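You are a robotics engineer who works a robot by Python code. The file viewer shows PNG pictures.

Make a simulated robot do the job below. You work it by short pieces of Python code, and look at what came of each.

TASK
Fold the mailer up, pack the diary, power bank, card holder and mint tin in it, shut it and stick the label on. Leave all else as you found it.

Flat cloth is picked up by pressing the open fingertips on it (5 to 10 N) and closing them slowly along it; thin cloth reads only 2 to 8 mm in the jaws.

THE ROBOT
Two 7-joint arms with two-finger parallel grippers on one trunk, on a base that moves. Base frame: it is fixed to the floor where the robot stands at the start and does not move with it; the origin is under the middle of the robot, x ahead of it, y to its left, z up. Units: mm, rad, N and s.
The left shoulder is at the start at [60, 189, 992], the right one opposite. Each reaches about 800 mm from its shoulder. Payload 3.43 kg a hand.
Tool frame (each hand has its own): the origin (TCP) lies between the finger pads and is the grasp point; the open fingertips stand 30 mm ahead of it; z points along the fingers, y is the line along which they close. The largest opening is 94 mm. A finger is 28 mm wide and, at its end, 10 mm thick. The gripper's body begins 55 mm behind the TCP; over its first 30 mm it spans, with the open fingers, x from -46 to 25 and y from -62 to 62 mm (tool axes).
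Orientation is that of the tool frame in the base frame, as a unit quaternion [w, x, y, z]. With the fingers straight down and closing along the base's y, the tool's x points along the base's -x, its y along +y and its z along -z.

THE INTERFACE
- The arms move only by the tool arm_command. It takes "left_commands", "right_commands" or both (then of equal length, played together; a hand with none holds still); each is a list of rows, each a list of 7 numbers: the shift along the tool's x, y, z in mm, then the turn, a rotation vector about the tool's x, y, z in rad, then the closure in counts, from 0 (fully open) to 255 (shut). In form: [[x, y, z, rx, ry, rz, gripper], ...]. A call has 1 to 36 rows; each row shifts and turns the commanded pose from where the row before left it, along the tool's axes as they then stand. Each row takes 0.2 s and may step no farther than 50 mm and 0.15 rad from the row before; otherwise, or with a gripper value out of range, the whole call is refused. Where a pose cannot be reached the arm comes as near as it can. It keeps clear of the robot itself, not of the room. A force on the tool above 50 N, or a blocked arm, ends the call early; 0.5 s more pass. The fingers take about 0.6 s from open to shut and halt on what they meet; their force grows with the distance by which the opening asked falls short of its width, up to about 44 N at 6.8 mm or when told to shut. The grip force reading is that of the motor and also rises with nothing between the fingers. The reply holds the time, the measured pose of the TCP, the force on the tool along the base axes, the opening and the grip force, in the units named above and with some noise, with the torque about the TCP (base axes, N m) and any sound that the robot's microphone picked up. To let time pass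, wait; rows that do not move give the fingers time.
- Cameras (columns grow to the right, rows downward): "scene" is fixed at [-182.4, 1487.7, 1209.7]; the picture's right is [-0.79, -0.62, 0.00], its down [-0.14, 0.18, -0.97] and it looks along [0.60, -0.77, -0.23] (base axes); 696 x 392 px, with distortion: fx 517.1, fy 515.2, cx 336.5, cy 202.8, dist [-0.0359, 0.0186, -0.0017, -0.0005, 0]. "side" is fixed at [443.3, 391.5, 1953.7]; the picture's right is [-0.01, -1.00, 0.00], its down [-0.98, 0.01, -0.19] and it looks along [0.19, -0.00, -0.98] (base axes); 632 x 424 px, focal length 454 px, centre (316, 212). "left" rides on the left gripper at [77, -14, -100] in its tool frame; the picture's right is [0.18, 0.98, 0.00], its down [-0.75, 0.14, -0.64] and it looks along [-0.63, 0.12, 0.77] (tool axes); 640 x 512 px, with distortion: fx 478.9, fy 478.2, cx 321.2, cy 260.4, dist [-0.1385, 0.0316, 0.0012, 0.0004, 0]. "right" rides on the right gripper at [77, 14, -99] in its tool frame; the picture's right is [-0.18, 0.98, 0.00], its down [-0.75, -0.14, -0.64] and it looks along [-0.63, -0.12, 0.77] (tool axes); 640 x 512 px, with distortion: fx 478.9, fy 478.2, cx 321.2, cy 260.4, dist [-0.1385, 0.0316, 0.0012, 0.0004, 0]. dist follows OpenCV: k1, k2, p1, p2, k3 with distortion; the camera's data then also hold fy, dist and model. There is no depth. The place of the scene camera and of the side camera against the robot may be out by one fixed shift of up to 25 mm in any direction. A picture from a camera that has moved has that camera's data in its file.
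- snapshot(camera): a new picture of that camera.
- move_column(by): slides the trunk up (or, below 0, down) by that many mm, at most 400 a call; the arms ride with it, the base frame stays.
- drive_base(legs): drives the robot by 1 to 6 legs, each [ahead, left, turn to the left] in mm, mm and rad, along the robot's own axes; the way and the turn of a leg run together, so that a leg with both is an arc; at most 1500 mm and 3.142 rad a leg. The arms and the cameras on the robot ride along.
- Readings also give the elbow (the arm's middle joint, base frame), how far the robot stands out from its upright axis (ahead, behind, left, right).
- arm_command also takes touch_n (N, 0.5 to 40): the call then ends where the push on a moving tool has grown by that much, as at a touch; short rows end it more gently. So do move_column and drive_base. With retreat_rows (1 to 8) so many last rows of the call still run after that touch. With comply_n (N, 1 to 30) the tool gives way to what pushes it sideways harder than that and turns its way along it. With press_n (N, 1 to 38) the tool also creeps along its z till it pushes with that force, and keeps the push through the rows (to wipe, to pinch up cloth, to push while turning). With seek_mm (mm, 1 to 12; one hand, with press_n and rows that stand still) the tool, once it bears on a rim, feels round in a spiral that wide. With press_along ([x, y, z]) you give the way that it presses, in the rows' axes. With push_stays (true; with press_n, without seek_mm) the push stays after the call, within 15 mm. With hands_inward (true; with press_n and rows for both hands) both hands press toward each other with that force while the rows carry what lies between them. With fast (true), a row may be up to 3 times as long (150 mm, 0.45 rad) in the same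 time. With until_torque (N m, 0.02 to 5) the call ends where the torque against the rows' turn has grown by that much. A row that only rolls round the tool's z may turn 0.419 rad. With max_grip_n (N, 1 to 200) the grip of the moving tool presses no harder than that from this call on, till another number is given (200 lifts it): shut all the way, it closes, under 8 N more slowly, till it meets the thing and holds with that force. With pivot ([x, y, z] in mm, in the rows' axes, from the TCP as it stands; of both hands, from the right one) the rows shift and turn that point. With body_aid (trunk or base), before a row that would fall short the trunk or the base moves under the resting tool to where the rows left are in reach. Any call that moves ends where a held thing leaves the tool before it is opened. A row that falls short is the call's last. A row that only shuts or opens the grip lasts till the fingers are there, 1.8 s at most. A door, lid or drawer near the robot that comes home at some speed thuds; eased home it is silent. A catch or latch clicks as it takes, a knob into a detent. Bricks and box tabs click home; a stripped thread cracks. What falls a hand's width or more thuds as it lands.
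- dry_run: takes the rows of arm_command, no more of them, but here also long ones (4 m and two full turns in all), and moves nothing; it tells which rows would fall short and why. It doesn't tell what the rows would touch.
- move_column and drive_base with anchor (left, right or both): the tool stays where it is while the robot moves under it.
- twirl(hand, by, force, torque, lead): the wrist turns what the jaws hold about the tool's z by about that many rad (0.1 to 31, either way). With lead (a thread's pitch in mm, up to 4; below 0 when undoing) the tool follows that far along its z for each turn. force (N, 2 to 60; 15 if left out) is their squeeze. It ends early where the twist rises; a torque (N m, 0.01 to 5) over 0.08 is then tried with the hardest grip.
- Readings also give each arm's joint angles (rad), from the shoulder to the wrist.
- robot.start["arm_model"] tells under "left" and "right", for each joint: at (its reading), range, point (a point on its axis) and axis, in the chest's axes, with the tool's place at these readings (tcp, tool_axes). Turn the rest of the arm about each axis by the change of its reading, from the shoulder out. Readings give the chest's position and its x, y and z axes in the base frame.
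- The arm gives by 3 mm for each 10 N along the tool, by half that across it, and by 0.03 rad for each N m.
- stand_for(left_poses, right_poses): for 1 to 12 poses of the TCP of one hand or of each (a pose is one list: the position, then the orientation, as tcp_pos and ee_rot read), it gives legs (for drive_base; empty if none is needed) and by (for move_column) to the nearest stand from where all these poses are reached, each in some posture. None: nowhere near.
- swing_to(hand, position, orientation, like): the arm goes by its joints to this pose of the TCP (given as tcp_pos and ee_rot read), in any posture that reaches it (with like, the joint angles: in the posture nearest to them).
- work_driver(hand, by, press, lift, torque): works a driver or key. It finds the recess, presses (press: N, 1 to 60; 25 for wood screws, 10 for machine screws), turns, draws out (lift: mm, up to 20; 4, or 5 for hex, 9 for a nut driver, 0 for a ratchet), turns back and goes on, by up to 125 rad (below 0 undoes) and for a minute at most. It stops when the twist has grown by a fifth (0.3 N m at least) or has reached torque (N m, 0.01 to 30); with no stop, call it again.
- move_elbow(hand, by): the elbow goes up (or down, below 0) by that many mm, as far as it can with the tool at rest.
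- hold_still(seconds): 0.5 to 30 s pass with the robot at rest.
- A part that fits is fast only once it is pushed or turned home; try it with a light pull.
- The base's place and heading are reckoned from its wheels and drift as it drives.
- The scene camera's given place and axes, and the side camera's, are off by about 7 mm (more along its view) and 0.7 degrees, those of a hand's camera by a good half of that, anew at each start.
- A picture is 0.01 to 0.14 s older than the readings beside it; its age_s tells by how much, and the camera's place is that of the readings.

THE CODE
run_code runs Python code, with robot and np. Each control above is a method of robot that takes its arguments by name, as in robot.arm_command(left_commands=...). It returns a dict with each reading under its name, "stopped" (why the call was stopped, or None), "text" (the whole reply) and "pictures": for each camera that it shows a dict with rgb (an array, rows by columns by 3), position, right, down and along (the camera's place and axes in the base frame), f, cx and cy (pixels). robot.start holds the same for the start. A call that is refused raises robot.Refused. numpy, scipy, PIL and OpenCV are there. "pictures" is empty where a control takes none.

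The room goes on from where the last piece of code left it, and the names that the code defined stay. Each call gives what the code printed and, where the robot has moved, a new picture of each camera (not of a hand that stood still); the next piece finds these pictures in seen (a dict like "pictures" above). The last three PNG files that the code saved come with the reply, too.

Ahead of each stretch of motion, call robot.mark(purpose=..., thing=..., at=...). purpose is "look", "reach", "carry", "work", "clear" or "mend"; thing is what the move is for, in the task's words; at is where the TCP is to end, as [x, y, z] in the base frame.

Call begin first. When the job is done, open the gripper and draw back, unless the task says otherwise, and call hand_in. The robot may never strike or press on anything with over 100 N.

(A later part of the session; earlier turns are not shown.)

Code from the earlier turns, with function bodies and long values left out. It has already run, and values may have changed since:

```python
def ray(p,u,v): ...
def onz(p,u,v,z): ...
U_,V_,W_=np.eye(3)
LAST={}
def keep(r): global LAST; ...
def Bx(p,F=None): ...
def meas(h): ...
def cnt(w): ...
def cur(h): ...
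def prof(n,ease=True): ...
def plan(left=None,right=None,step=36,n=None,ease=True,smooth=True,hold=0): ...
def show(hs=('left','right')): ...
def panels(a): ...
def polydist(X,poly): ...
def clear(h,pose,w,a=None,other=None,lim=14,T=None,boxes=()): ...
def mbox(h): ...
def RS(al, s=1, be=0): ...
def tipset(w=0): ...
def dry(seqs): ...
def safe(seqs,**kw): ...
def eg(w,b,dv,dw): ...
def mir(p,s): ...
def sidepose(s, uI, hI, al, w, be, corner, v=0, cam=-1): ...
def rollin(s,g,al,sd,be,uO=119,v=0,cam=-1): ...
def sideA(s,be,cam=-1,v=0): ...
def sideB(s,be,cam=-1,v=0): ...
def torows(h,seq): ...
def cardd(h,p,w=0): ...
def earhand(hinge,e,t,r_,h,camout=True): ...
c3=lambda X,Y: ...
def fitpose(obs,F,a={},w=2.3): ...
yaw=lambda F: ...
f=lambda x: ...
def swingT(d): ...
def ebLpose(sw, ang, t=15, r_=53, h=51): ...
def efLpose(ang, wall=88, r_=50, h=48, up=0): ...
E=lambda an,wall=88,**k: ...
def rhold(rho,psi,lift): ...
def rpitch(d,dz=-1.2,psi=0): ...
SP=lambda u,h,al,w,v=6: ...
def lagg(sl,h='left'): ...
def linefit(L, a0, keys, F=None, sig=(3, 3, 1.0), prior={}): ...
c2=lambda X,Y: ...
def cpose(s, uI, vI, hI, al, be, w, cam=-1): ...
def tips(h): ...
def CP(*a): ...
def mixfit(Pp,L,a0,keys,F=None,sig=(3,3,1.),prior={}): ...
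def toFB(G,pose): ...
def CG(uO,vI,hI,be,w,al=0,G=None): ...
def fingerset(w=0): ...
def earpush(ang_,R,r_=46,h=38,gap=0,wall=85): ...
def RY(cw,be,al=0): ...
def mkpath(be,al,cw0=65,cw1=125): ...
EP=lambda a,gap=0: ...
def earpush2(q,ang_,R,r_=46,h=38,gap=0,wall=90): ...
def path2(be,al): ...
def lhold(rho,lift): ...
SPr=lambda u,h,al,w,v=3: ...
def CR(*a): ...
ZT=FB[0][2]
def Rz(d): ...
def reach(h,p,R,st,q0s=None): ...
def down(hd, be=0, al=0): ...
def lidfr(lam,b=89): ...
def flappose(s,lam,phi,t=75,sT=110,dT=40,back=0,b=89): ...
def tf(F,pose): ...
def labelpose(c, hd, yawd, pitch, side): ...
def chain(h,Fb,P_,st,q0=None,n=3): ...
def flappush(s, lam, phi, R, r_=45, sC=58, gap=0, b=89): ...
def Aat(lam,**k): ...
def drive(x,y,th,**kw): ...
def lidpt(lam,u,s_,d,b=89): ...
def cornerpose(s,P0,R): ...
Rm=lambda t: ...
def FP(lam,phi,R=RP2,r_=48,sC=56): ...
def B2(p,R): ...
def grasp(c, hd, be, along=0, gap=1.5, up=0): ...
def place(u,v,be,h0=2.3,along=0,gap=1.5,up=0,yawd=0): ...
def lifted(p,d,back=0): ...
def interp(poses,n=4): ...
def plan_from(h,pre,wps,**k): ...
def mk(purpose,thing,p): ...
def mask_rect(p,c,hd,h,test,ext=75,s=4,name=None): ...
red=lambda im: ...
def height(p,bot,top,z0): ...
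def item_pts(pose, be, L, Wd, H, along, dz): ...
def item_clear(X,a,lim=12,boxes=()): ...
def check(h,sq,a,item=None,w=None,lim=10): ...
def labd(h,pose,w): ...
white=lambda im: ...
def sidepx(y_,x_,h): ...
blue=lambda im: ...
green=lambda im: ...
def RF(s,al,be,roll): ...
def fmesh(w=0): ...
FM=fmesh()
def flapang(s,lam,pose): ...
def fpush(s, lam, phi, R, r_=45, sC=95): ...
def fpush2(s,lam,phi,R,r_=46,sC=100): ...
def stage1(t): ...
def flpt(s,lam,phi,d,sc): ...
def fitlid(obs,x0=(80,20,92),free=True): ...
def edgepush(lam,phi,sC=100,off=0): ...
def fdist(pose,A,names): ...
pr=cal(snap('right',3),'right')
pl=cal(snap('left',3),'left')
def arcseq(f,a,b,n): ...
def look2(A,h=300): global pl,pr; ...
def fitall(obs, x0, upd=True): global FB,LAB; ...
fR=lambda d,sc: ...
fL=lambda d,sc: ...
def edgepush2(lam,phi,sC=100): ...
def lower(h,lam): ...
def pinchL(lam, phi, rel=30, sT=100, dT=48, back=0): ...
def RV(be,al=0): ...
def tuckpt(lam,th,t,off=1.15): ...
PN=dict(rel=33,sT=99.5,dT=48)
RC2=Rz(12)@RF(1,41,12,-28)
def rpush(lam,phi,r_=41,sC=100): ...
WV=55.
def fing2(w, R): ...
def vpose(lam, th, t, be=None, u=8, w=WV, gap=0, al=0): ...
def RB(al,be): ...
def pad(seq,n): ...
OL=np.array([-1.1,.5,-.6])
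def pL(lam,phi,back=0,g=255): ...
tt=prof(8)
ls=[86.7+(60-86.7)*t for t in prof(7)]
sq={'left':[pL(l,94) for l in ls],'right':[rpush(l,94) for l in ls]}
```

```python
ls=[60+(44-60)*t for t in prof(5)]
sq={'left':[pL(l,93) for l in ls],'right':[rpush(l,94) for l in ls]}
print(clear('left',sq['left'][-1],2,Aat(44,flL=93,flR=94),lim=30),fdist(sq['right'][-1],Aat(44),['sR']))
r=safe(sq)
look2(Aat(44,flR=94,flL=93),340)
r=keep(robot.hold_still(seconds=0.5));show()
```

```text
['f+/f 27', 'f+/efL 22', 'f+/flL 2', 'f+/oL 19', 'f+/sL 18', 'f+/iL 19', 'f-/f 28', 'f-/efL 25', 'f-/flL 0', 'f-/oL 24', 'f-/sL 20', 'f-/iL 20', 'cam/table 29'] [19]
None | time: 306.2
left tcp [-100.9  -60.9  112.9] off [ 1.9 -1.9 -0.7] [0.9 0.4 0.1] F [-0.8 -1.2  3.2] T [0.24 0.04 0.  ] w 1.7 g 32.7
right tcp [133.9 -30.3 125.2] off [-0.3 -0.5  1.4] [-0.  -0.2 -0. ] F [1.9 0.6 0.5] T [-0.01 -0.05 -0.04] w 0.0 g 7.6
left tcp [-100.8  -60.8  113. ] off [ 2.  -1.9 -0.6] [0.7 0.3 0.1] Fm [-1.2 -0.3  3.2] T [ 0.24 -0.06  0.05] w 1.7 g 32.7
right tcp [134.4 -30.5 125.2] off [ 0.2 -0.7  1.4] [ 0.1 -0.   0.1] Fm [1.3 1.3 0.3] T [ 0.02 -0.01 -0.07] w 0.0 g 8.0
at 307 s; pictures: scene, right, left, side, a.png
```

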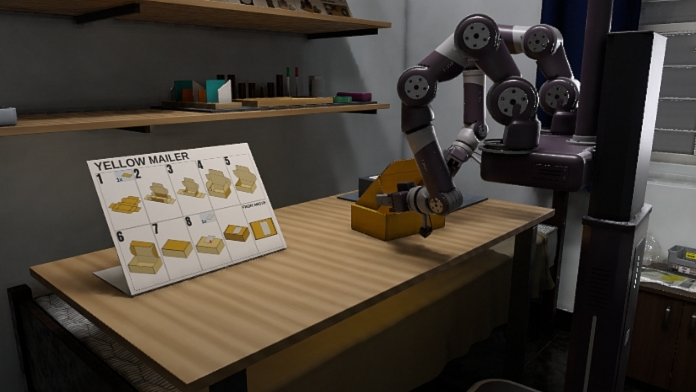

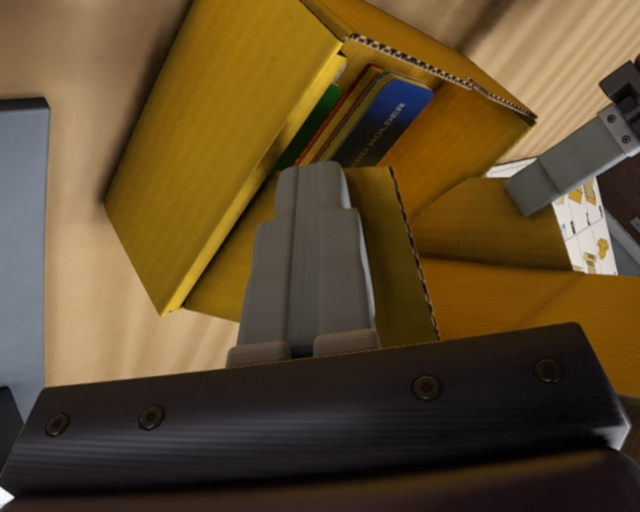

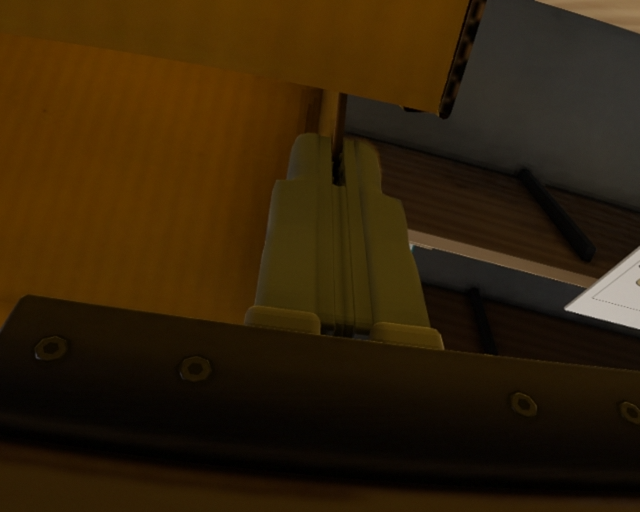

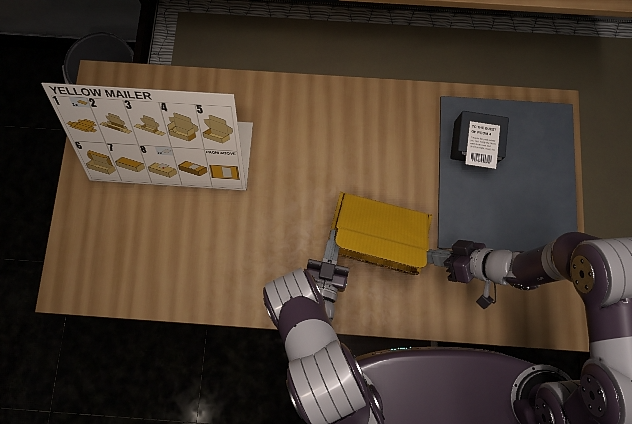

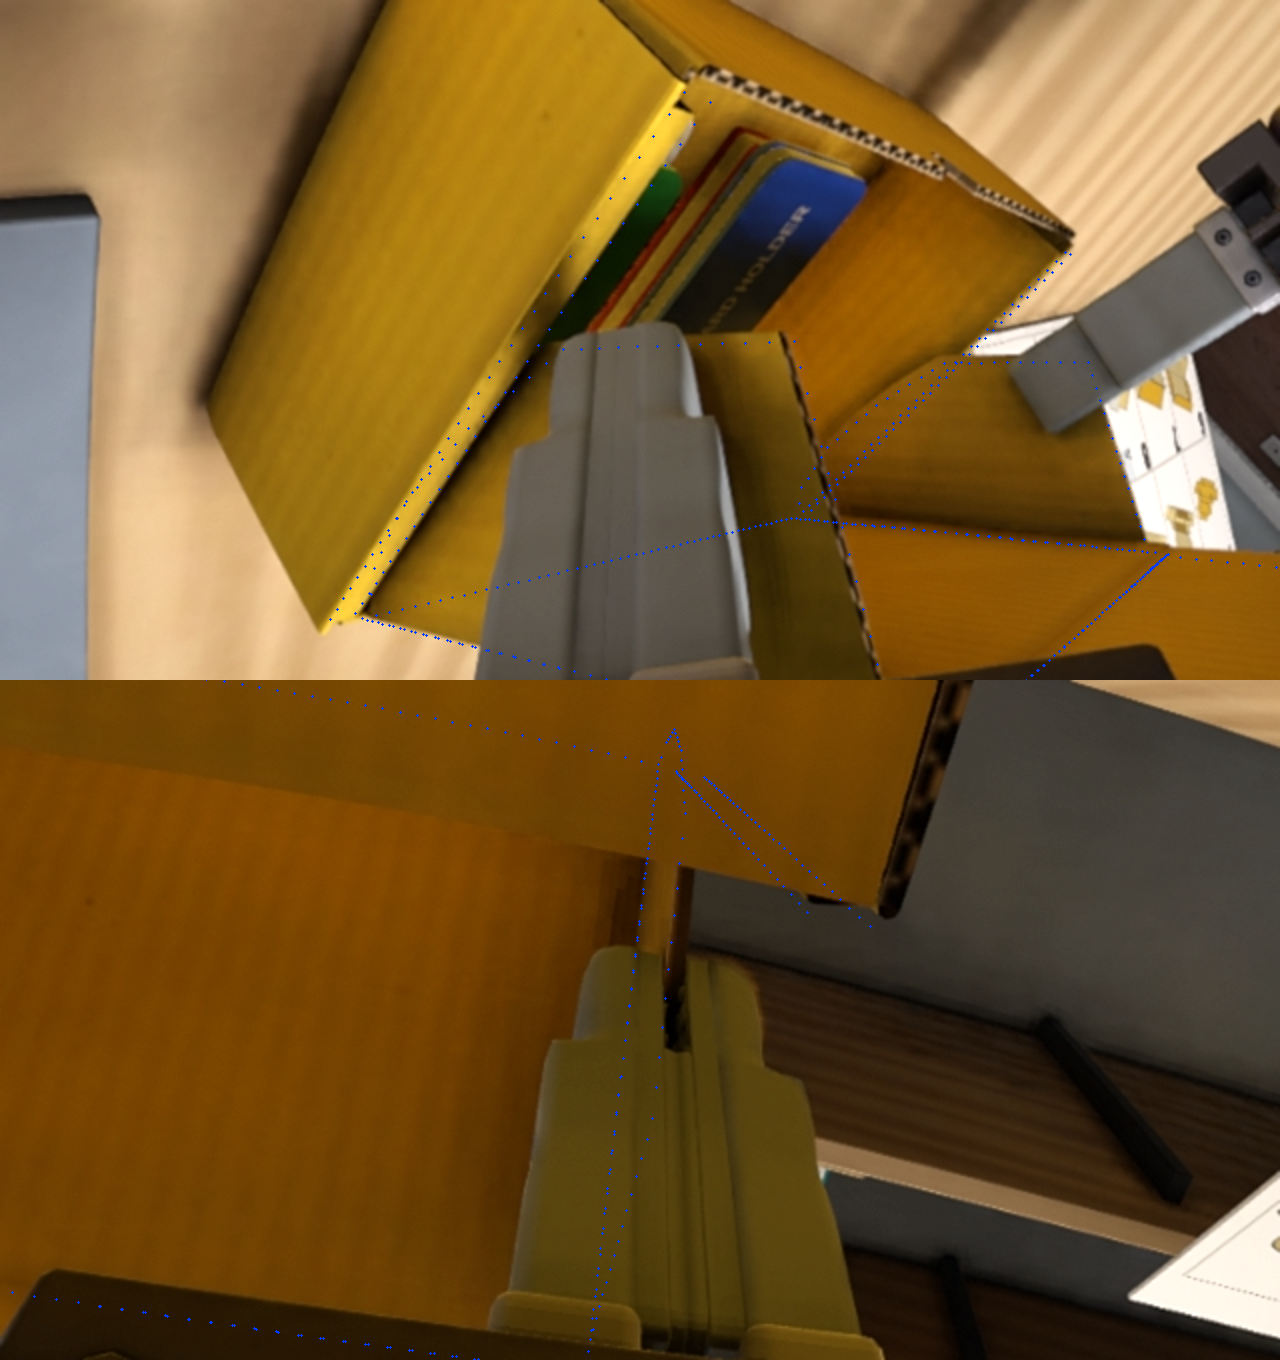

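```python
x=fitall([(pr,[117.2,75,75],c2(326,632)),(pr,[117.2,75,0],c2(211,409)),(pr,[117.2,-75,75],c2(685,85)),(pr,[-117.2,-75,75],c2(1072,245)),(pr,fR(63,115.7),c2(784,334)),(pr,fL(0,144.2),c2(1167,552)),(pr,fL(0,137.7),c2(1146,542)),(pr,fL(63,64.7),c2(943,355))],(43.5,94,93),upd=False)
LM=43.5;A5=Aat(LM,flR=90,flL=93)
v0=vpose(LM,0,55,12);g=cnt(WV)
wR=[(np.array([162,-30,140.]),RC2,255),(np.array([172,-18,210.]),RV(2,27),cnt(20)),(np.array([100,-22,272.]),RV(3,10),g),(v0[0]+[8,2,20],RV(10,1),g),(v0[0]+W_*9,v0[1],g)]
sq=plan(right=wR,step=36)
check('right',sq['right'],A5,lim=12)
print(dry(sq))
```

```text
[-2.1  1.4  0.7 43.1 95.3 91.5] [ 0.1  0.3 -1.1 -0.6  0.4  0.1  3.   0.6 -0.2  0.8 -0.  -2.9  0.3  0.2
  0.   1.3]
[147. -30. 130.] 255 [-0.03  0.4   0.8   1.99  1.94  0.76 -2.45] 0.0 ['f+/flR 9']
[162. -30. 141.] 255 [ 0.04  0.37  0.78  2.04  1.87  0.75 -2.45] 0.0 []
[165. -29. 152.] 247 [ 0.03  0.32  0.75  2.07  1.81  0.7  -2.47] 0.0 []
[168. -28. 162.] 240 [ 0.02  0.28  0.72  2.09  1.75  0.66 -2.5 ] 0.0 []
[169. -26. 169.] 233 [ 0.    0.25  0.7   2.1   1.7   0.61 -2.52] 0.0 []
[171. -23. 177.] 225 [-0.01  0.23  0.67  2.11  1.64  0.57 -2.54] 0.0 []
[171. -21. 185.] 218 [-0.03  0.2   0.64  2.12  1.58  0.53 -2.56] 0.0 []
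[172. -19. 194.] 211 [-0.05  0.17  0.61  2.14  1.51  0.49 -2.58] 0.0 []
[172. -18. 205.] 203 [-0.08  0.15  0.56  2.17  1.44  0.45 -2.57] 0.0 []
[165. -18. 224.] 178 [-0.16  0.17  0.38  2.25  1.23  0.37 -2.32] 0.0 []
[137. -20. 254.] 144 [-0.32  0.23  0.15  2.27  0.67  0.36 -1.61] 0.0 []
[103. -22. 272.] 110 [-0.47  0.28  0.07  2.17  0.23  0.47 -1.04] 0.0 []
[ 70. -26. 272.] 106 [-0.6   0.34  0.05  2.08  0.01  0.51 -0.71] 0.0 []
[ 33. -33. 269.] 106 [-0.73  0.43  0.03  1.97 -0.16  0.59 -0.45] 0.0 []
[ 14. -38. 266.] 106 [-0.79  0.48  0.03  1.9  -0.25  0.64 -0.32] 0.0 []
[  8. -39. 256.] 106 [-0.82  0.51  0.04  1.89 -0.32  0.63 -0.24] 0.0 ['f+/tuck 5']
True
at 307 s; pictures: scene, side
```

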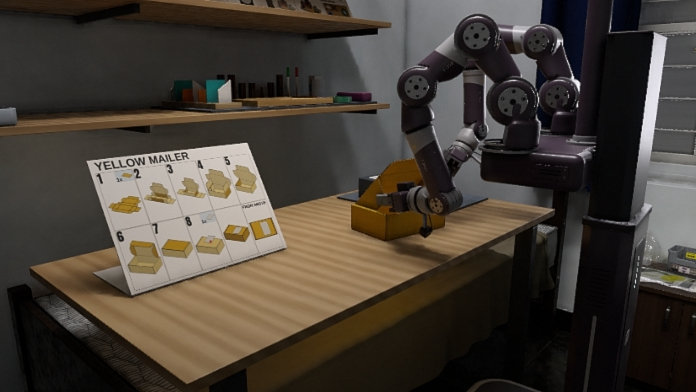

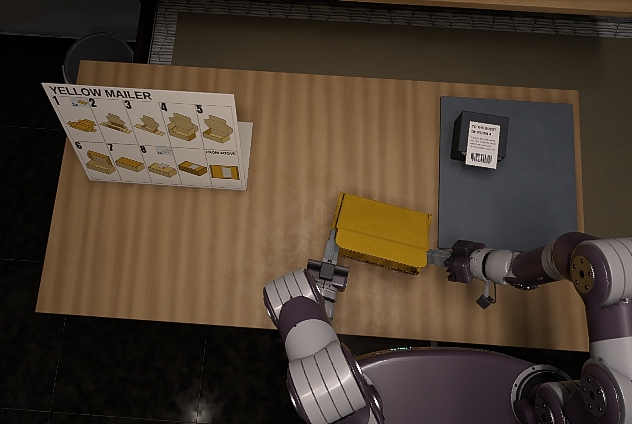

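```python
mk('reach','mailer',v0[0]);r=safe(sq);print(LAST['right_joint angles'])
only=['lid','tuck','flL','flR','sL','sR','f']
look2(A5,380);r=keep(robot.hold_still(seconds=0.5));show()
```

```text
None | time: 311.2
right tcp [ 10.7 -40.4 251.7] off [ 2.7 -1.1 -4.3] [-0.2  0.2  0.1] F [ 0.5  0.2 -0.4] T [-0.02  0.03  0.  ] w 55.0 g 0.1
[-0.817, 0.583, -0.098, 1.986, -0.328, 0.592, -0.225]
left tcp [-101.   -60.8  112.9] off [ 1.7 -1.9 -0.7] [0.8 0.5 0. ] Fm [0.2 0.4 3. ] T [ 0.27  0.06 -0.04] w 1.7 g 32.9
right tcp [ 10.6 -40.5 251.8] off [ 2.6 -1.2 -4.2] [-0.1  0.1  0.1] Fm [-0.5 -0.1  0.2] T [-0.02 -0.03  0.02] w 55.0 g 0.0
at 312 s; pictures: scene, right, side, a.png
```

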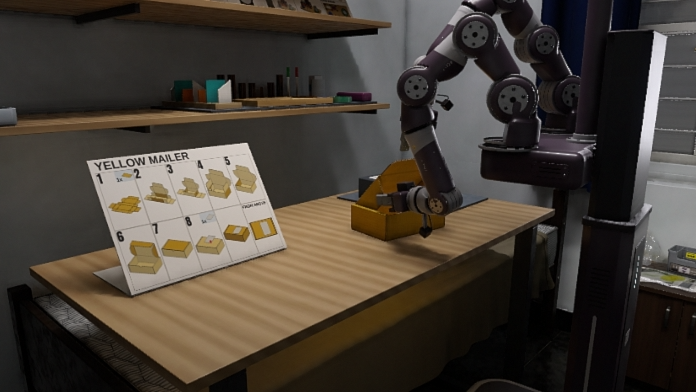

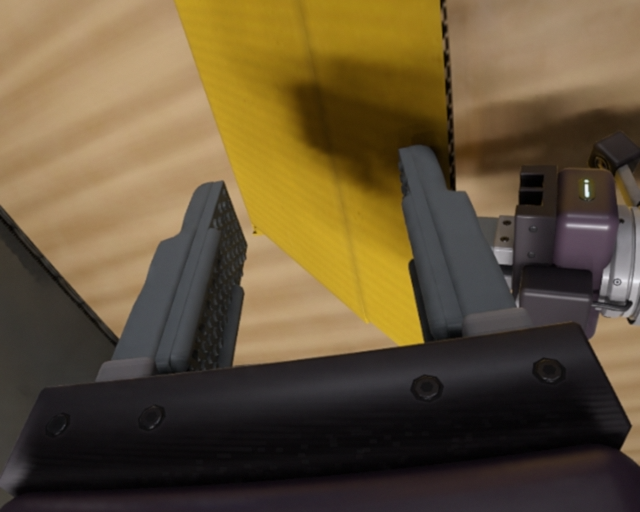

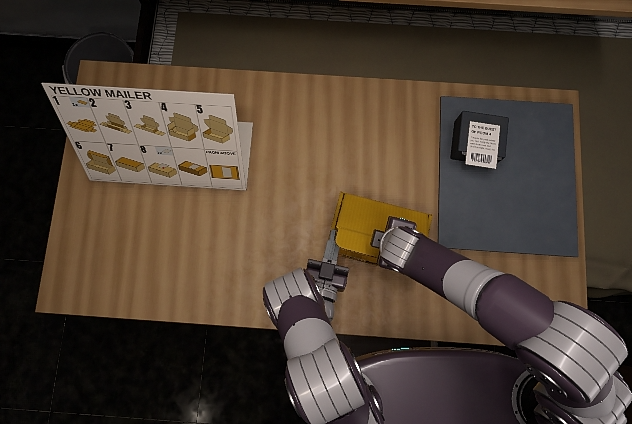

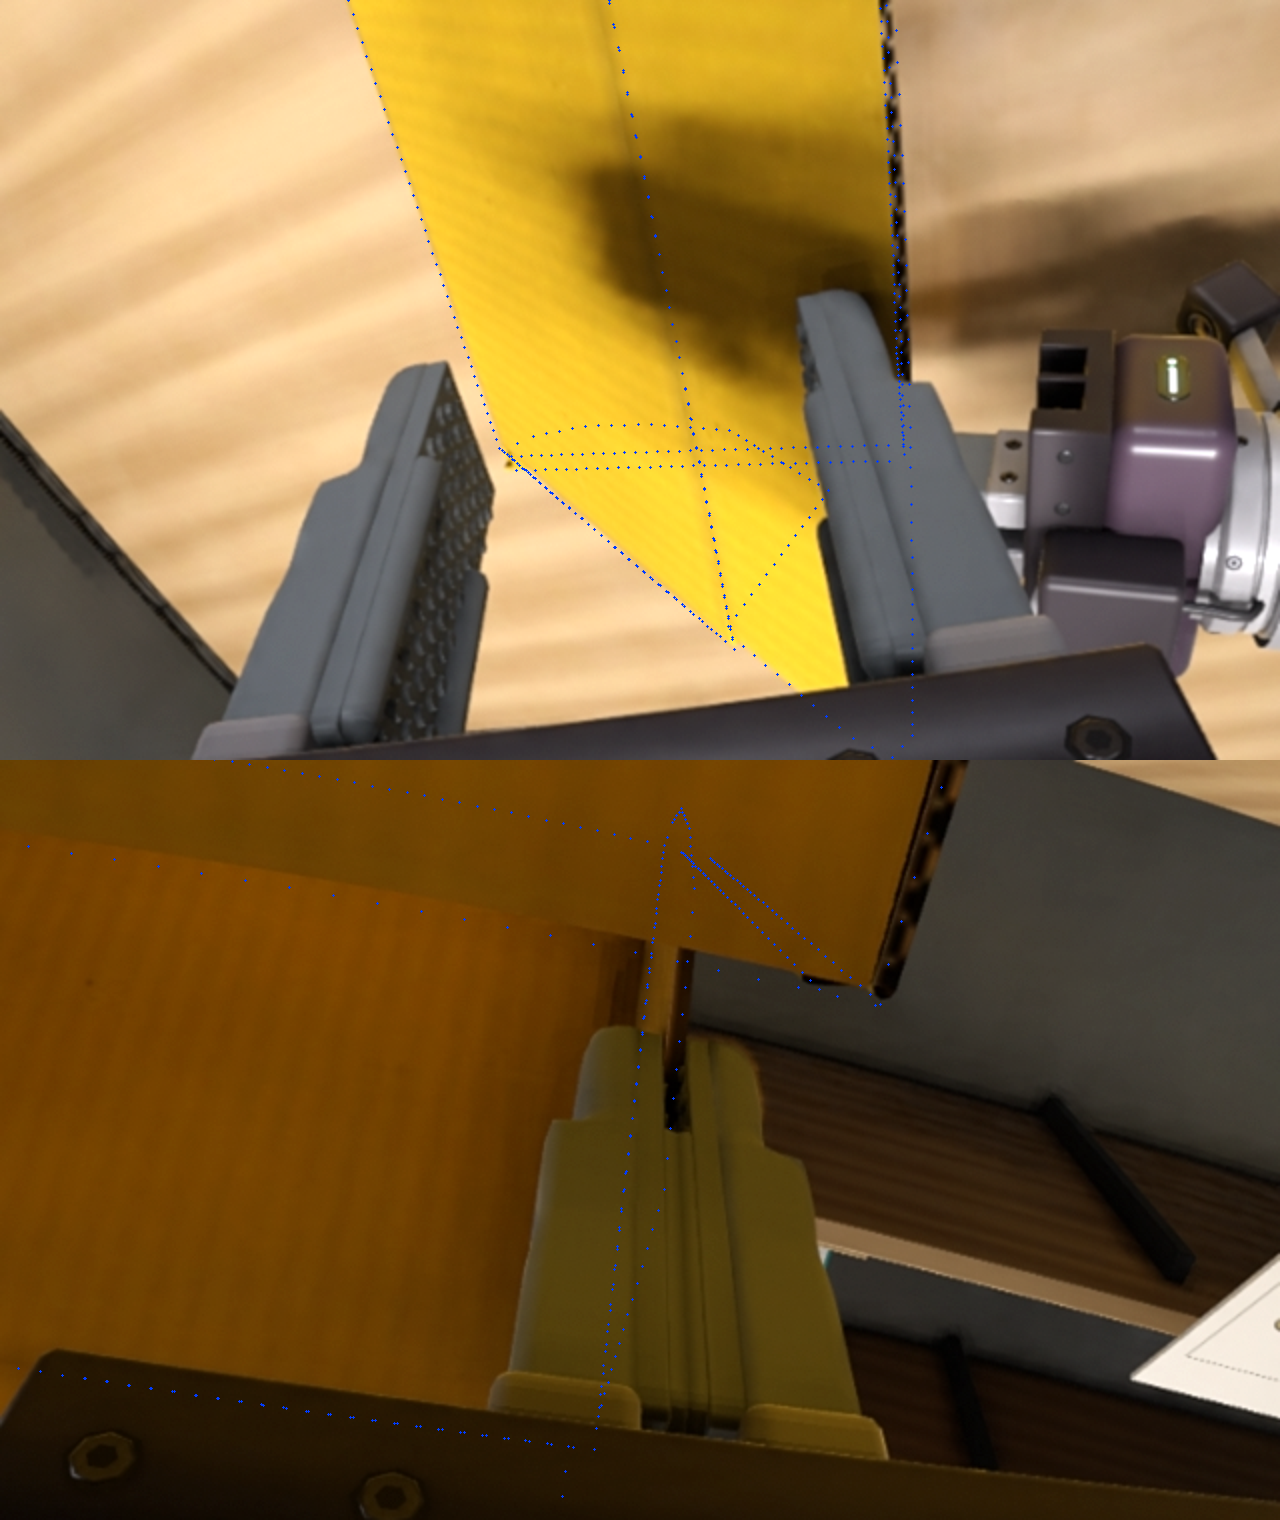

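```python
def vp(lam,th,t,be=None,u=8,w=WV,gap=0):
    # as vpose, but t is where the near finger's inner tip edge stands along the tuck
    H,S,Dn=lidfr(lam);a=np.radians(th);n=S*np.sin(a)-Dn*np.cos(a)
    def at(be):
        R=RV(be);N,Fa=fing2(w,R);N=N[(N@R[:,2])>24];ci=R@[0,np.sign(-R[1,1])*w/2,30]
        p=tuckpt(lam,th,t)-ci+n*(ci@n-(N@n).min());p[0]=u
        X=Fa+p-H;ok=(X@S)<146
        return p,R,(-(X[ok]@Dn).max()-1.15 if ok.any() else 99),(144.2-X[(X@Dn).argmax()]@S)
    if be is None:
        from scipy.optimize import brentq
        be=brentq(lambda b:at(b)[2]-gap,-15,60)
    p,R,g,a_=at(be);return p,R,cnt(w),round(be,1),round(g,1),round(a_)
OR=np.array([-2,1,3.])
S3=[vp(LM,th,50-3*th/74,12+2.5*th/74) for th in(4,12,22,33,44,54,62,68,72,74)]
for s in S3: print(s[0].round(1),s[3:])
sq={'right':[(s[0]+OR,s[1],s[2]) for s in S3]}
mk('work','mailer',S3[-1][0]);r=safe(sq)
look2(Aat(LM,flR=90,flL=93,tuck=74),400);r=keep(robot.hold_still(seconds=0.5));show()
```

```text
[  8.  -43.2 245.3] (12.1, 99, -19)
[  8.  -48.4 239.3] (12.4, 99, -19)
[  8.  -53.5 230.8] (12.7, 99, -17)
[  8.  -57.  220.5] (13.1, 99, -12)
[  8.  -58.2 210.5] (13.5, 99, -6)
[  8.  -57.5 201.5] (13.8, np.float64(7.3), 0)
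[  8.  -55.8 194.9] (14.1, np.float64(3.9), 6)
[  8.  -54.  190.4] (14.3, np.float64(2.0), 11)
[  8.  -52.5 187.6] (14.4, np.float64(1.0), 14)
[  8.  -51.7 186.2] (14.5, np.float64(0.6), 15)
None | time: 314.1
right tcp [  7.7 -53.  191.9] off [ 1.7 -2.3  2.8] [-0.2  0.1  0.2] F [ 1.6 -1.3  4.6] T [-0.17 -0.01 -0.01] w 55.1 g 1.0
left tcp [-101.4  -61.   112.6] off [ 1.4 -2.1 -1. ] [0.9 0.4 0.2] Fm [-1.   0.4 -0.2] T [ 0.35 -0.05 -0.02] w 1.7 g 32.7
right tcp [  7.7 -52.9 191.8] off [ 1.7 -2.2  2.7] [-0.2  0.1  0.2] Fm [ 1.2 -2.   4.4] T [-0.15 -0.05  0.03] w 55.1 g 0.5
at 315 s; pictures: scene, right, side, a.png
```

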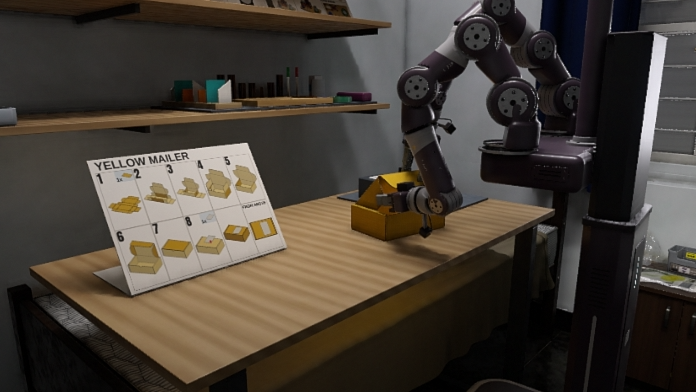

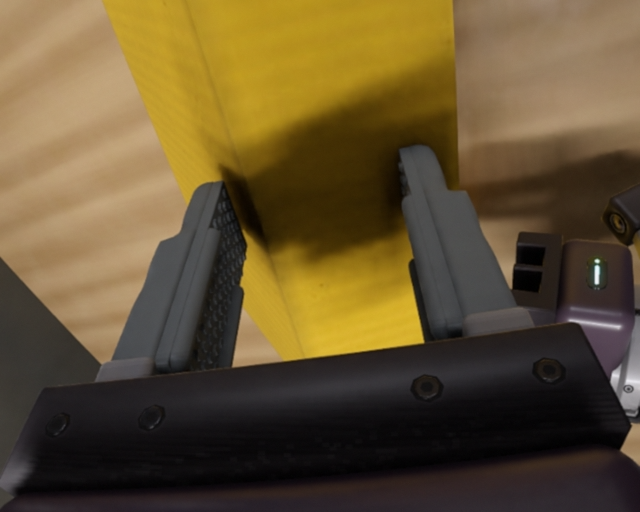

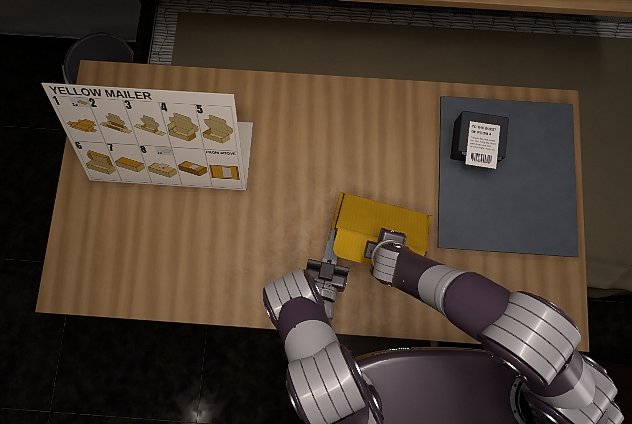

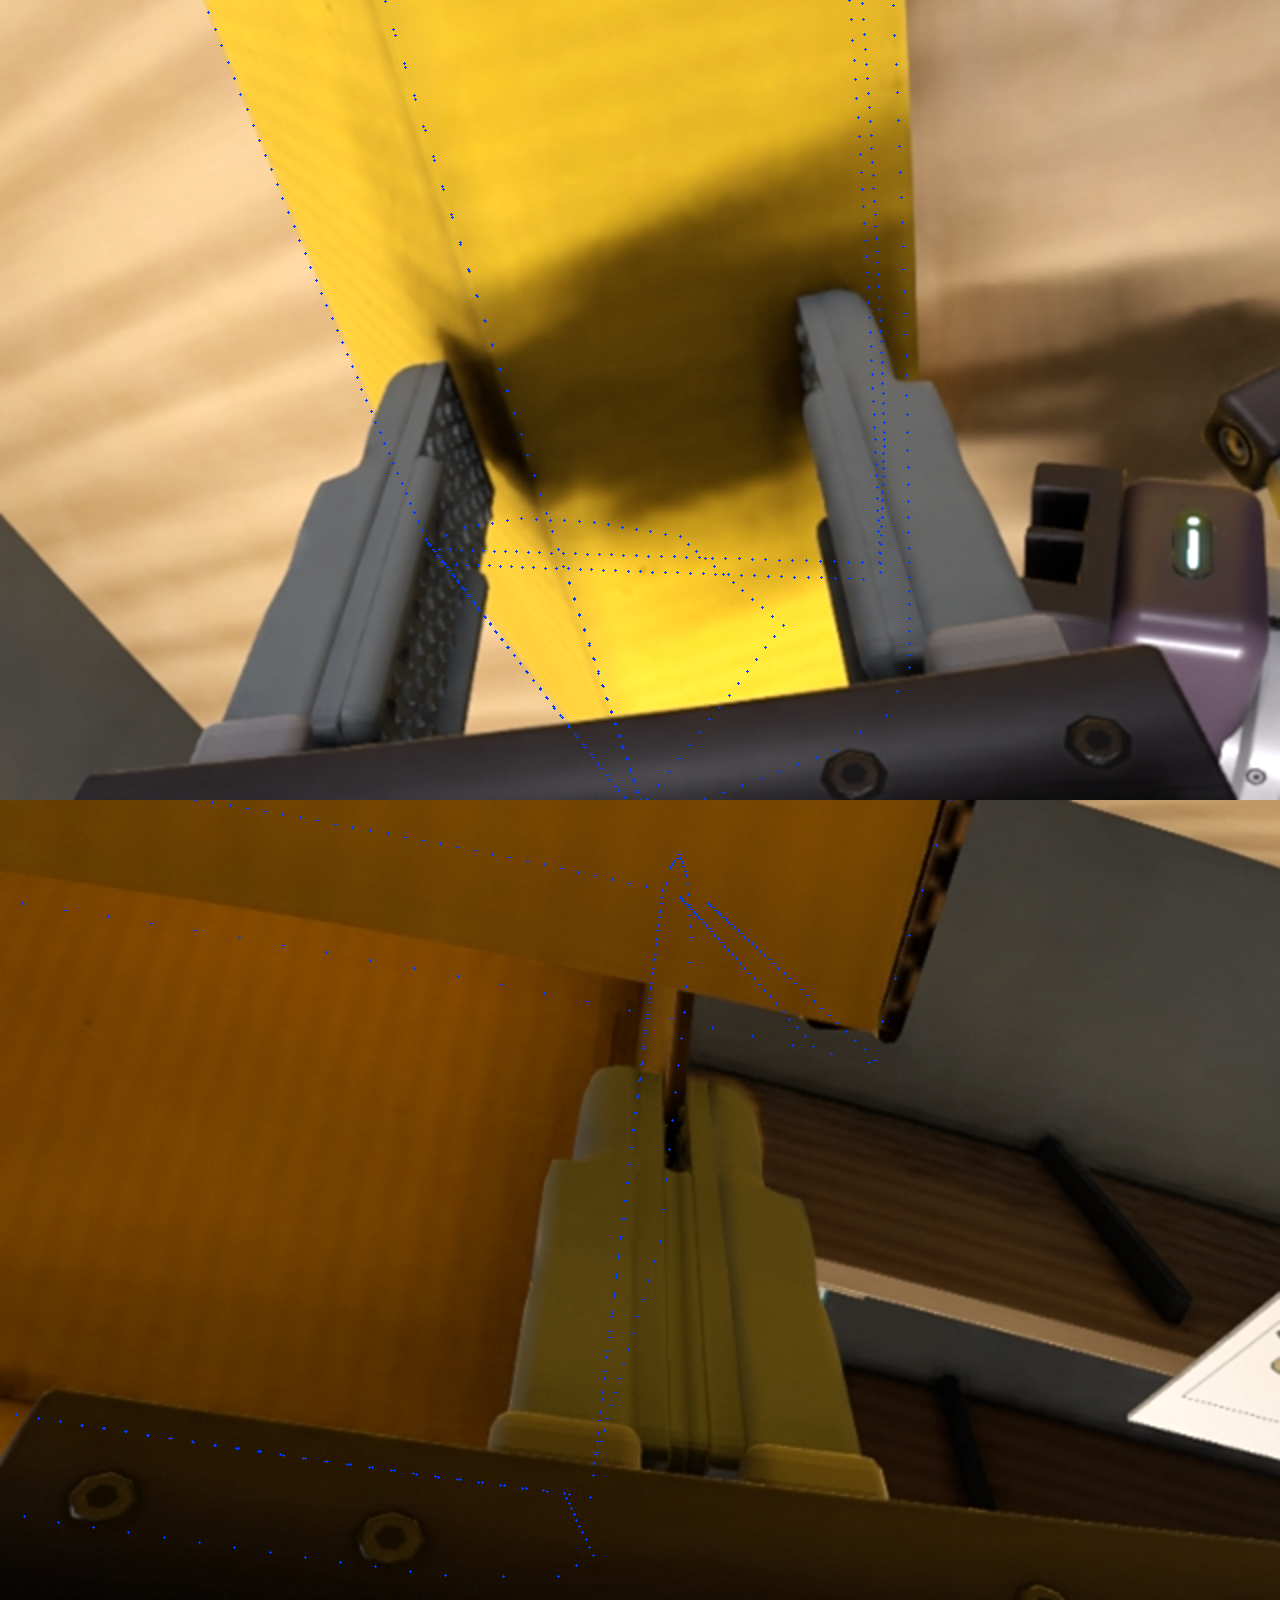

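```python
RBK=RB(28,4)
X=FM@RBK.T;pb=np.array([-42,0,82.]);m=(X[:,2]+82<76);pb[1]=76.2+2.0-X[m,1].min();print(pb,(X[:,2]+82).min())
p,R=cur('left');g2=cnt(20)
s0=[(p,R,g2),(p-R[:,2]*2,R,g2),(p-R[:,2]*20,R,g2),(p-R[:,2]*38-U_*6,R,g2)]
wL=[(np.array([-160,-92,126.]),Rz(-18)@RS(0,1,64),cnt(8)),(np.array([-190,0,128.]),Rz(-55)@RS(0,1,44),255),(np.array([-165,100,118.]),Rz(-84)@RS(0,1,31),255),(pb+[-40,16,16],RBK,255),(pb+[0,6,0],RBK,255)]
sL=plan_from('left',s0,wL,step=42);A6=Aat(LM,flR=90,flL=90,tuck=45)
check('left',sL,A6,lim=12)
q=vp(LM,47,47.5,14.5);print(q[0],cur('right')[0],[clear('left',s,10,other=('right',q[:2],55),lim=15) for s in sL])
print(dry({'left':sL}))
```

```text
[-42.          93.81591343  82.        ] 48.67072297313093
[-103.  -59.  114.] 201 [ 0.42  0.53  1.51  1.48 -0.65 -1.69 -0.2 ] 0.0 ['f+/flL 8', 'f-/flL 11', 'body/tuck 7']
[-103.  -61.  114.] 201 [ 0.43  0.53  1.52  1.49 -0.66 -1.69 -0.2 ] 0.0 ['f+/flL 8', 'f-/flL 11', 'body/tuck 9']
[-102.  -79.  117.] 201 [ 0.52  0.51  1.54  1.52 -0.74 -1.69 -0.25] 0.0 ['f+/flL 8', 'f-/flL 11']
[-108.  -96.  121.] 201 [ 0.66  0.49  1.56  1.54 -0.88 -1.66 -0.31] 0.0 []
[-114.  -96.  122.] 204 [ 0.72  0.47  1.53  1.56 -0.96 -1.59 -0.31] 0.0 []
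[-127.  -96.  123.] 211 [ 0.8   0.43  1.47  1.58 -1.08 -1.45 -0.29] 0.0 []
[-144.  -94.  125.] 221 [ 0.85  0.39  1.37  1.6  -1.23 -1.28 -0.21] 0.0 []
[-157.  -93.  126.] 231 [ 0.86  0.37  1.27  1.6  -1.37 -1.16 -0.11] 0.0 []
[-166.  -88.  126.] 236 [ 0.84  0.38  1.19  1.58 -1.5  -1.07 -0.03] 0.0 []
[-174.  -76.  127.] 240 [ 0.8   0.41  1.1   1.54 -1.62 -1.01  0.08] 0.0 []
[-181.  -58.  127.] 244 [ 0.73  0.46  1.01  1.48 -1.75 -0.96  0.2 ] 0.0 []
[-186.  -37.  128.] 248 [ 0.66  0.52  0.91  1.41 -1.89 -0.94  0.33] 0.0 []
[-189.  -14.  128.] 252 [ 0.59  0.6   0.81  1.34 -2.04 -0.93  0.47] 0.0 []
[-190.    7.  128.] 255 [ 0.52  0.67  0.73  1.26 -2.18 -0.95  0.59] 0.0 []
[-187.   34.  127.] 255 [ 0.45  0.76  0.64  1.16 -2.3  -0.98  0.68] 0.0 []
[-182.   64.  124.] 255 [ 0.37  0.87  0.55  1.04 -2.41 -1.03  0.76] 0.0 []
[-173.   89.  121.] 255 [ 0.3   0.98  0.46  0.92 -2.52 -1.1   0.83] 0.0 []
[-161.  102.  117.] 255 [ 0.24  1.04  0.41  0.86 -2.6  -1.13  0.84] 0.0 []
[-123.  108.  108.] 255 [ 0.17  0.98  0.47  0.92 -2.57 -1.03  0.81] 0.0 []
[-79. 110.  97.] 255 [ 0.07  0.93  0.53  0.98 -2.52 -0.92  0.78] 0.0 []
[-54. 104.  87.] 255 [ 0.03  0.9   0.57  1.01 -2.48 -0.86  0.76] 0.0 []
[-42. 100.  82.] 255 [ 0.01  0.89  0.6   1.03 -2.45 -0.83  0.75] 0.0 ['f-/b 9', 'f-/lid 9']
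[  8.         -58.15738616 208.22985146] [  6.         -50.69777402 189.16610705] [[], [], [], [], [], [], [], [], [], [], [], [], [], [], [], [], [], [], [], [], [], []]
True
at 315 s; pictures: scene, side
```

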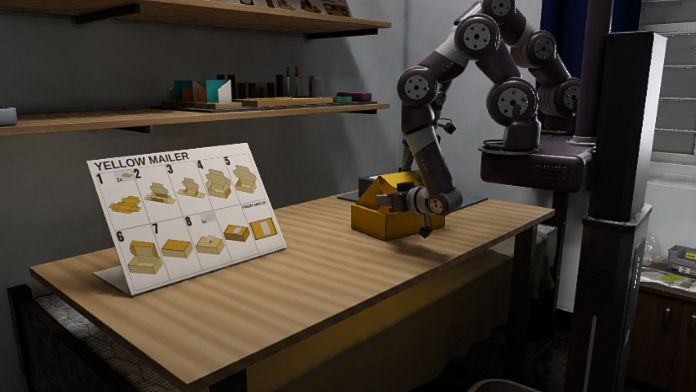

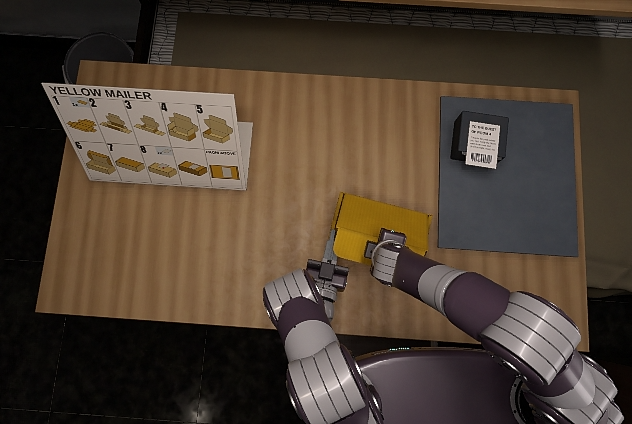

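```python
print([cardd('left',s) for s in sL[8:]])
OR=np.array([-1,2,-1.])
def vq(*a,**k):
    s=vp(*a,**k);return s[0]+OR,s[1],s[2]
hold=cur('left')+(255,)
sq={'right':[vq(LM,61,47.3,14.5),vq(LM,52,47.5,14.5)]+[vq(LM,47,47.5,14.5)]*5,'left':[hold,hold,hold]+s0}
mk('clear','mailer',s0[-1][0]);r=safe(sq)
if not r['stopped']:
    mk('reach','mailer',pb);r=safe(plan(left=wL,step=42),max_grip_n=200)
    look2(Aat(LM,flR=90,flL=90,tuck=47),400);r=keep(robot.hold_still(seconds=0.5));show()
```

```text
[238, 220, 198, 176, 156, 141, 124, 95, 77, 74, 107, 151, 174, 185]
None | time: 316.8
right tcp [  7.7 -57.  209.2] off [ 0.7 -0.8  2. ] [-0.2  0.2  0.2] F [-0.5 -1.4  1. ] T [-0.07  0.01  0.  ] w 55.1 g 0.6
left tcp [-109.2  -96.6  118.6] off [-1.6 -0.4 -2.3] [-0.   0.1 -0. ] F [ 0.1 -0.1  0.7] T [ 0.03 -0.04 -0.02] w 19.8 g 0.0
None | time: 320.8
left tcp [-41.3 102.4  82.2] off [0.7 2.6 0.2] [0.2 0.5 0.3] F [ 0.1 -0.3 -0.3] T [ 0.   -0.01  0.  ] w 0.4 g 34.3
left tcp [-42.1 100.9  82.4] off [-0.1  1.1  0.4] [0.3 0.4 0.3] Fm [-0.5 -0.5 -0.3] T [ 0.01  0.01 -0.08] w 0.4 g 34.3
right tcp [  7.8 -56.8 209.4] off [ 0.8 -0.6  2.2] [-0.3  0.1  0.2] Fm [-0.3 -1.1  1.4] T [-0.08 -0.   -0.01] w 55.1 g 0.0
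at 321 s; pictures: scene, right, left, side, a.png
```

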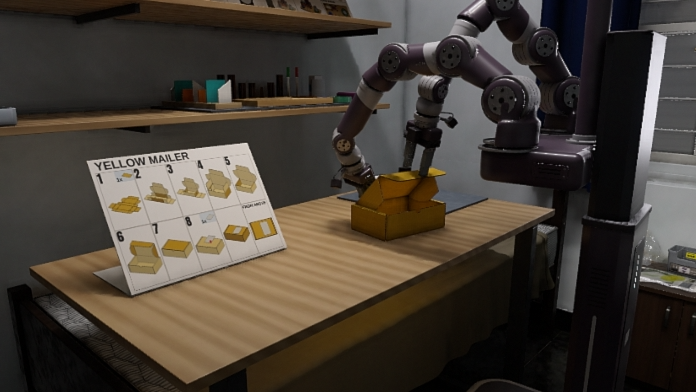

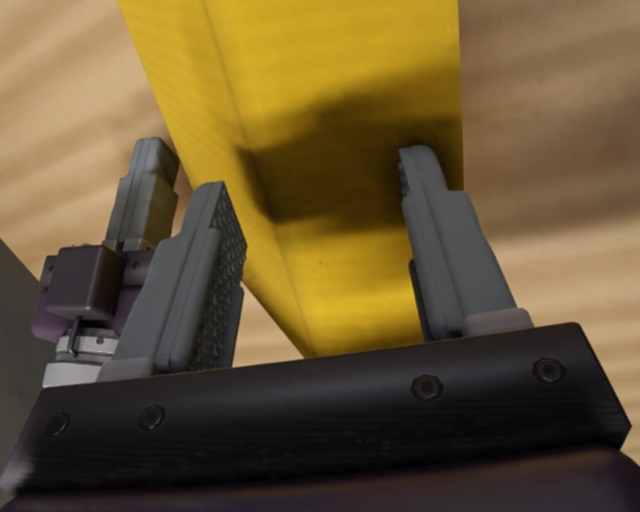

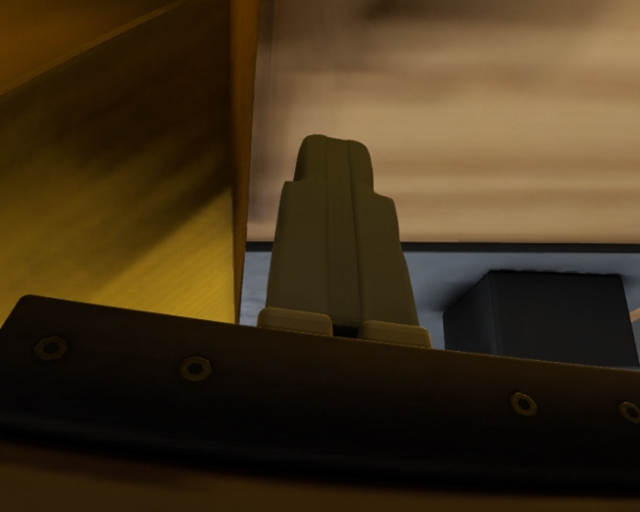

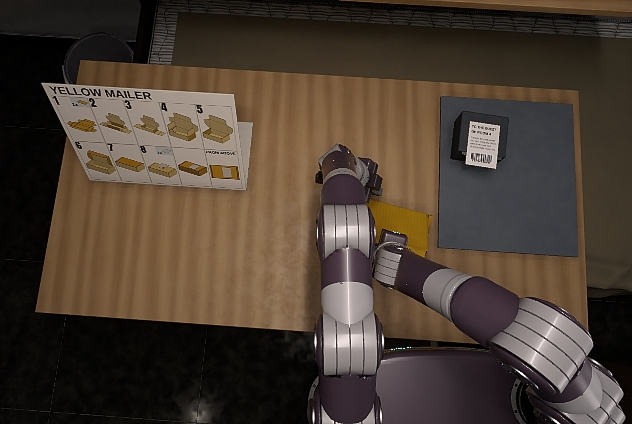

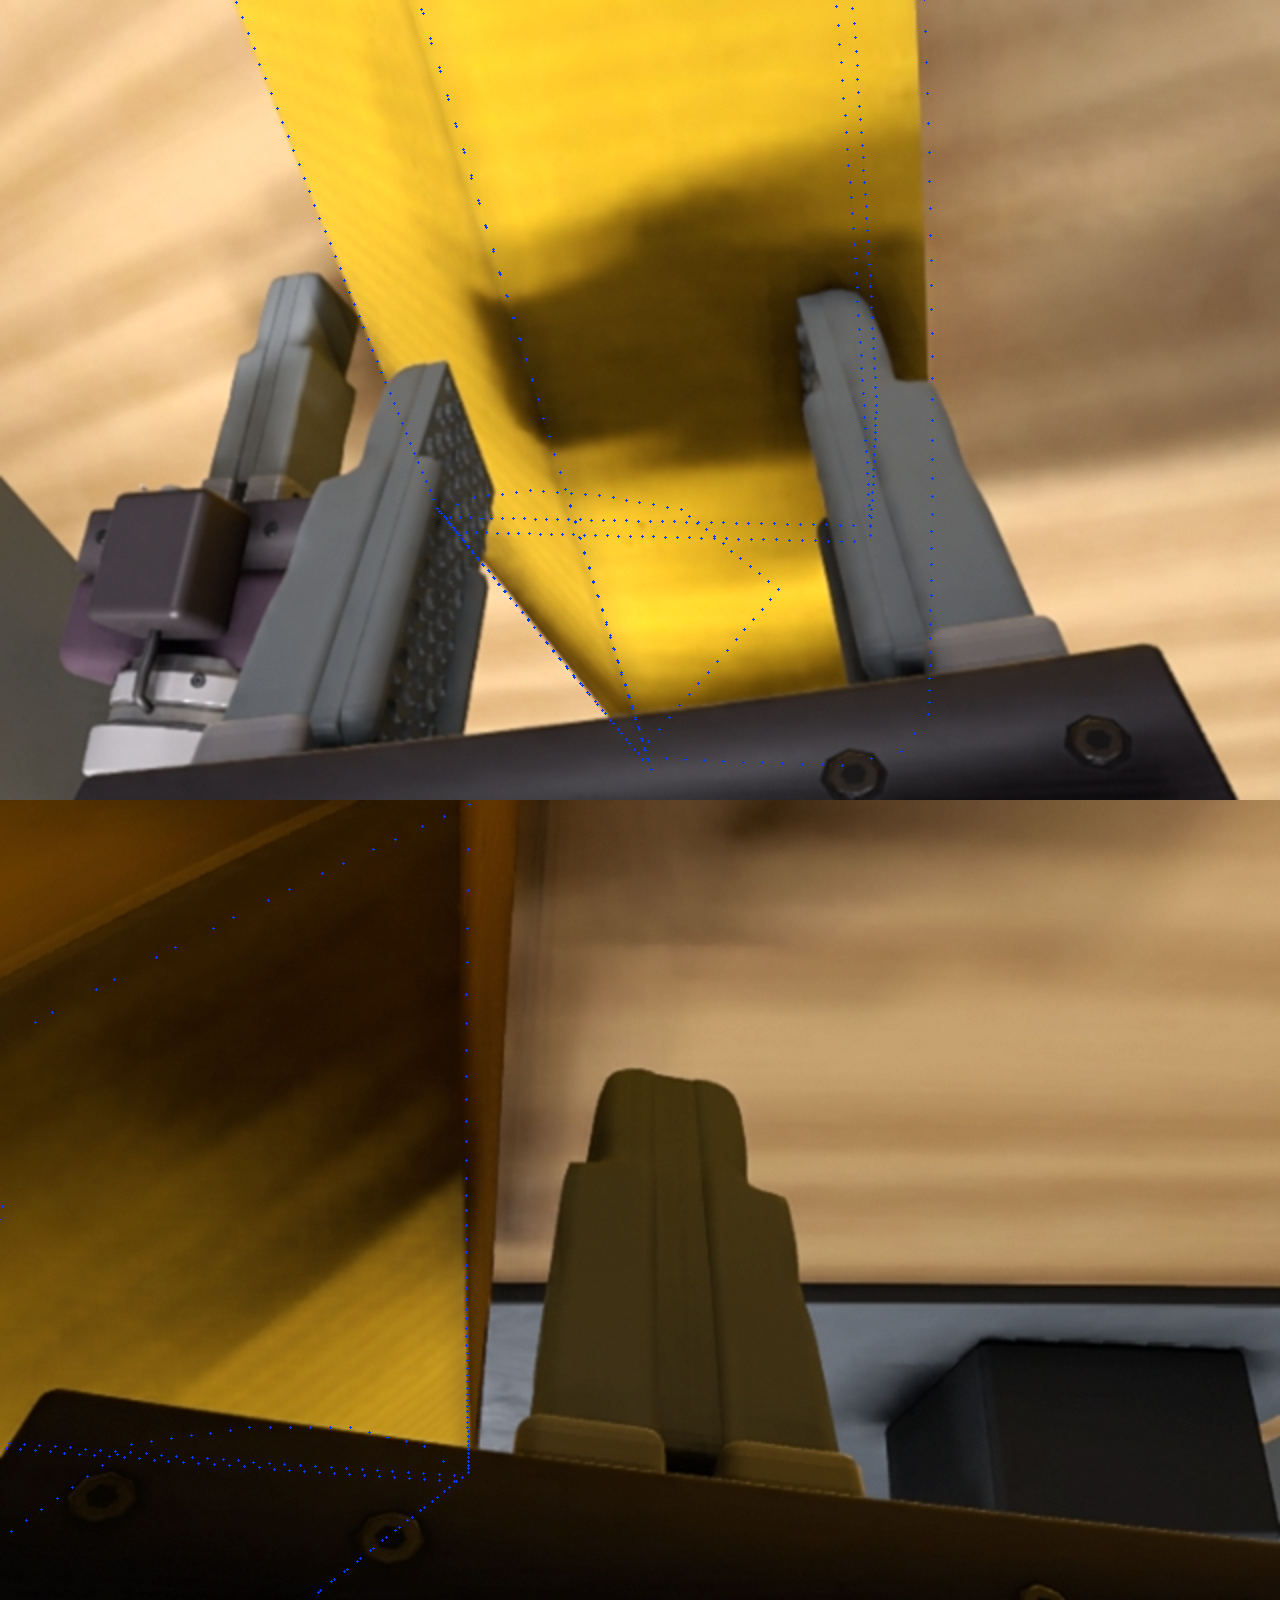

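```python
for y in(20,200,440): 
    xb={20:515,200:507,440:494}[y];print('bottom edge',Bx(onz(pl,*c2(xb,y),ZT+0.5)).round(1),'top',Bx(onz(pl,*c2({20:462,200:462,440:464}[y],y),ZT+74)).round(1))
# finger half thickness from its outline on the camera-side face
pm,Rm=meas('left')
def ontool(p,px,xt):
    o,r=ray(p,*px);ot=Rm.T@(o-pm);rt=Rm.T@r;return (ot+rt*(xt-ot[0])/rt[0]).round(1)
for px in[(590,360),(570,364),(550,480),(533,610),(748,385),(787,397),(800,490),(835,650),(625,269)]: print(px,ontool(pl,c2(*px),14))
PATH=[(43.5,56,47.3),(43.5,66,47),(43,76,46.5),(42,85,46),(40,93,45.5),(37,100,45),(34,104.5,45),(31.5,106,45)]
for l,th,t in PATH+[(29,106,45),(26.5,105.5,45),(24,104,45),(22,103,45)]:
    s=vp(l,th,t,14.5 if th<76 else None,gap=1);Xn=fmesh(55)@s[1].T+s[0]
    print(l,th,s[0].round(1),s[3:],'tip',tuckpt(l,th,67).round(1)[1:],'finger/front wall',round(polydist(Xn,panels(dict(A5,f=87))['f']).min(),1))
```

```text
bottom edge [-42.3  75.3   0.5] top [-102.7   74.2   74. ]
bottom edge [ 2.8 76.   0.5] top [-82.4  74.3  74. ]
bottom edge [112.9  76.3   0.5] top [-32.9  74.5  74. ]
(590, 360) [ 14.  -12.    4.2]
(570, 364) [ 14.  -14.4   2.5]
(550, 480) [ 14.  -14.9 -20.8]
(533, 610) [ 14.  -14.9 -39.4]
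(748, 385) [14.   8.   4.5]
(787, 397) [14.  12.9  3.2]
(800, 490) [ 14.   12.2 -15.9]
(835, 650) [ 14.   12.6 -39.4]
(625, 269) [14.  -8.3 31.8]
43.5 56 [  8.  -57.1 200.1] (14.5, np.float64(7.0), 2) tip [-95.4 159.7] finger/front wall 88.4
43.5 66 [  8.  -54.5 192.1] (14.5, np.float64(3.0), 9) tip [-92.1 148.5] finger/front wall 80.3
43 76 [  8.  -51.9 184.1] (15.7, np.float64(1.0), 16) tip [-87.4 136.7] finger/front wall 71.9
42 85 [  8.  -50.2 177. ] (18.5, np.float64(1.0), 22) tip [-82.1 125.5] finger/front wall 63.9
40 93 [  8.  -48.3 168.5] (20.0, np.float64(1.0), 29) tip [-76.8 113.7] finger/front wall 55.1
37 100 [  8.  -46.9 158.9] (21.0, np.float64(1.0), 36) tip [-71.7 101.4] finger/front wall 45.4
34 104.5 [  8.  -47.  150.7] (22.8, np.float64(1.0), 40) tip [-68.1  91.7] finger/front wall 36.9
31.5 106 [  8.  -48.8 144.9] (24.7, np.float64(1.0), 42) tip [-67.1  84.9] finger/front wall 30.3
29 106 [  8.  -51.8 139.4] (27.2, np.float64(1.0), 42) tip [-67.4  78.7] finger/front wall 23.9
26.5 105.5 [  8.  -55.  133.9] (29.9, np.float64(1.0), 41) tip [-68.1  72.6] finger/front wall 17.5
24 104 [  8.  -59.  128.5] (32.9, np.float64(1.0), 40) tip [-69.6  66.7] finger/front wall 11.0
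22 103 [  8.  -61.9 124. ] (35.2, np.float64(1.0), 39) tip [-70.4  61.9] finger/front wall 5.8
at 321 s; pictures: none, as the robot has not moved
```

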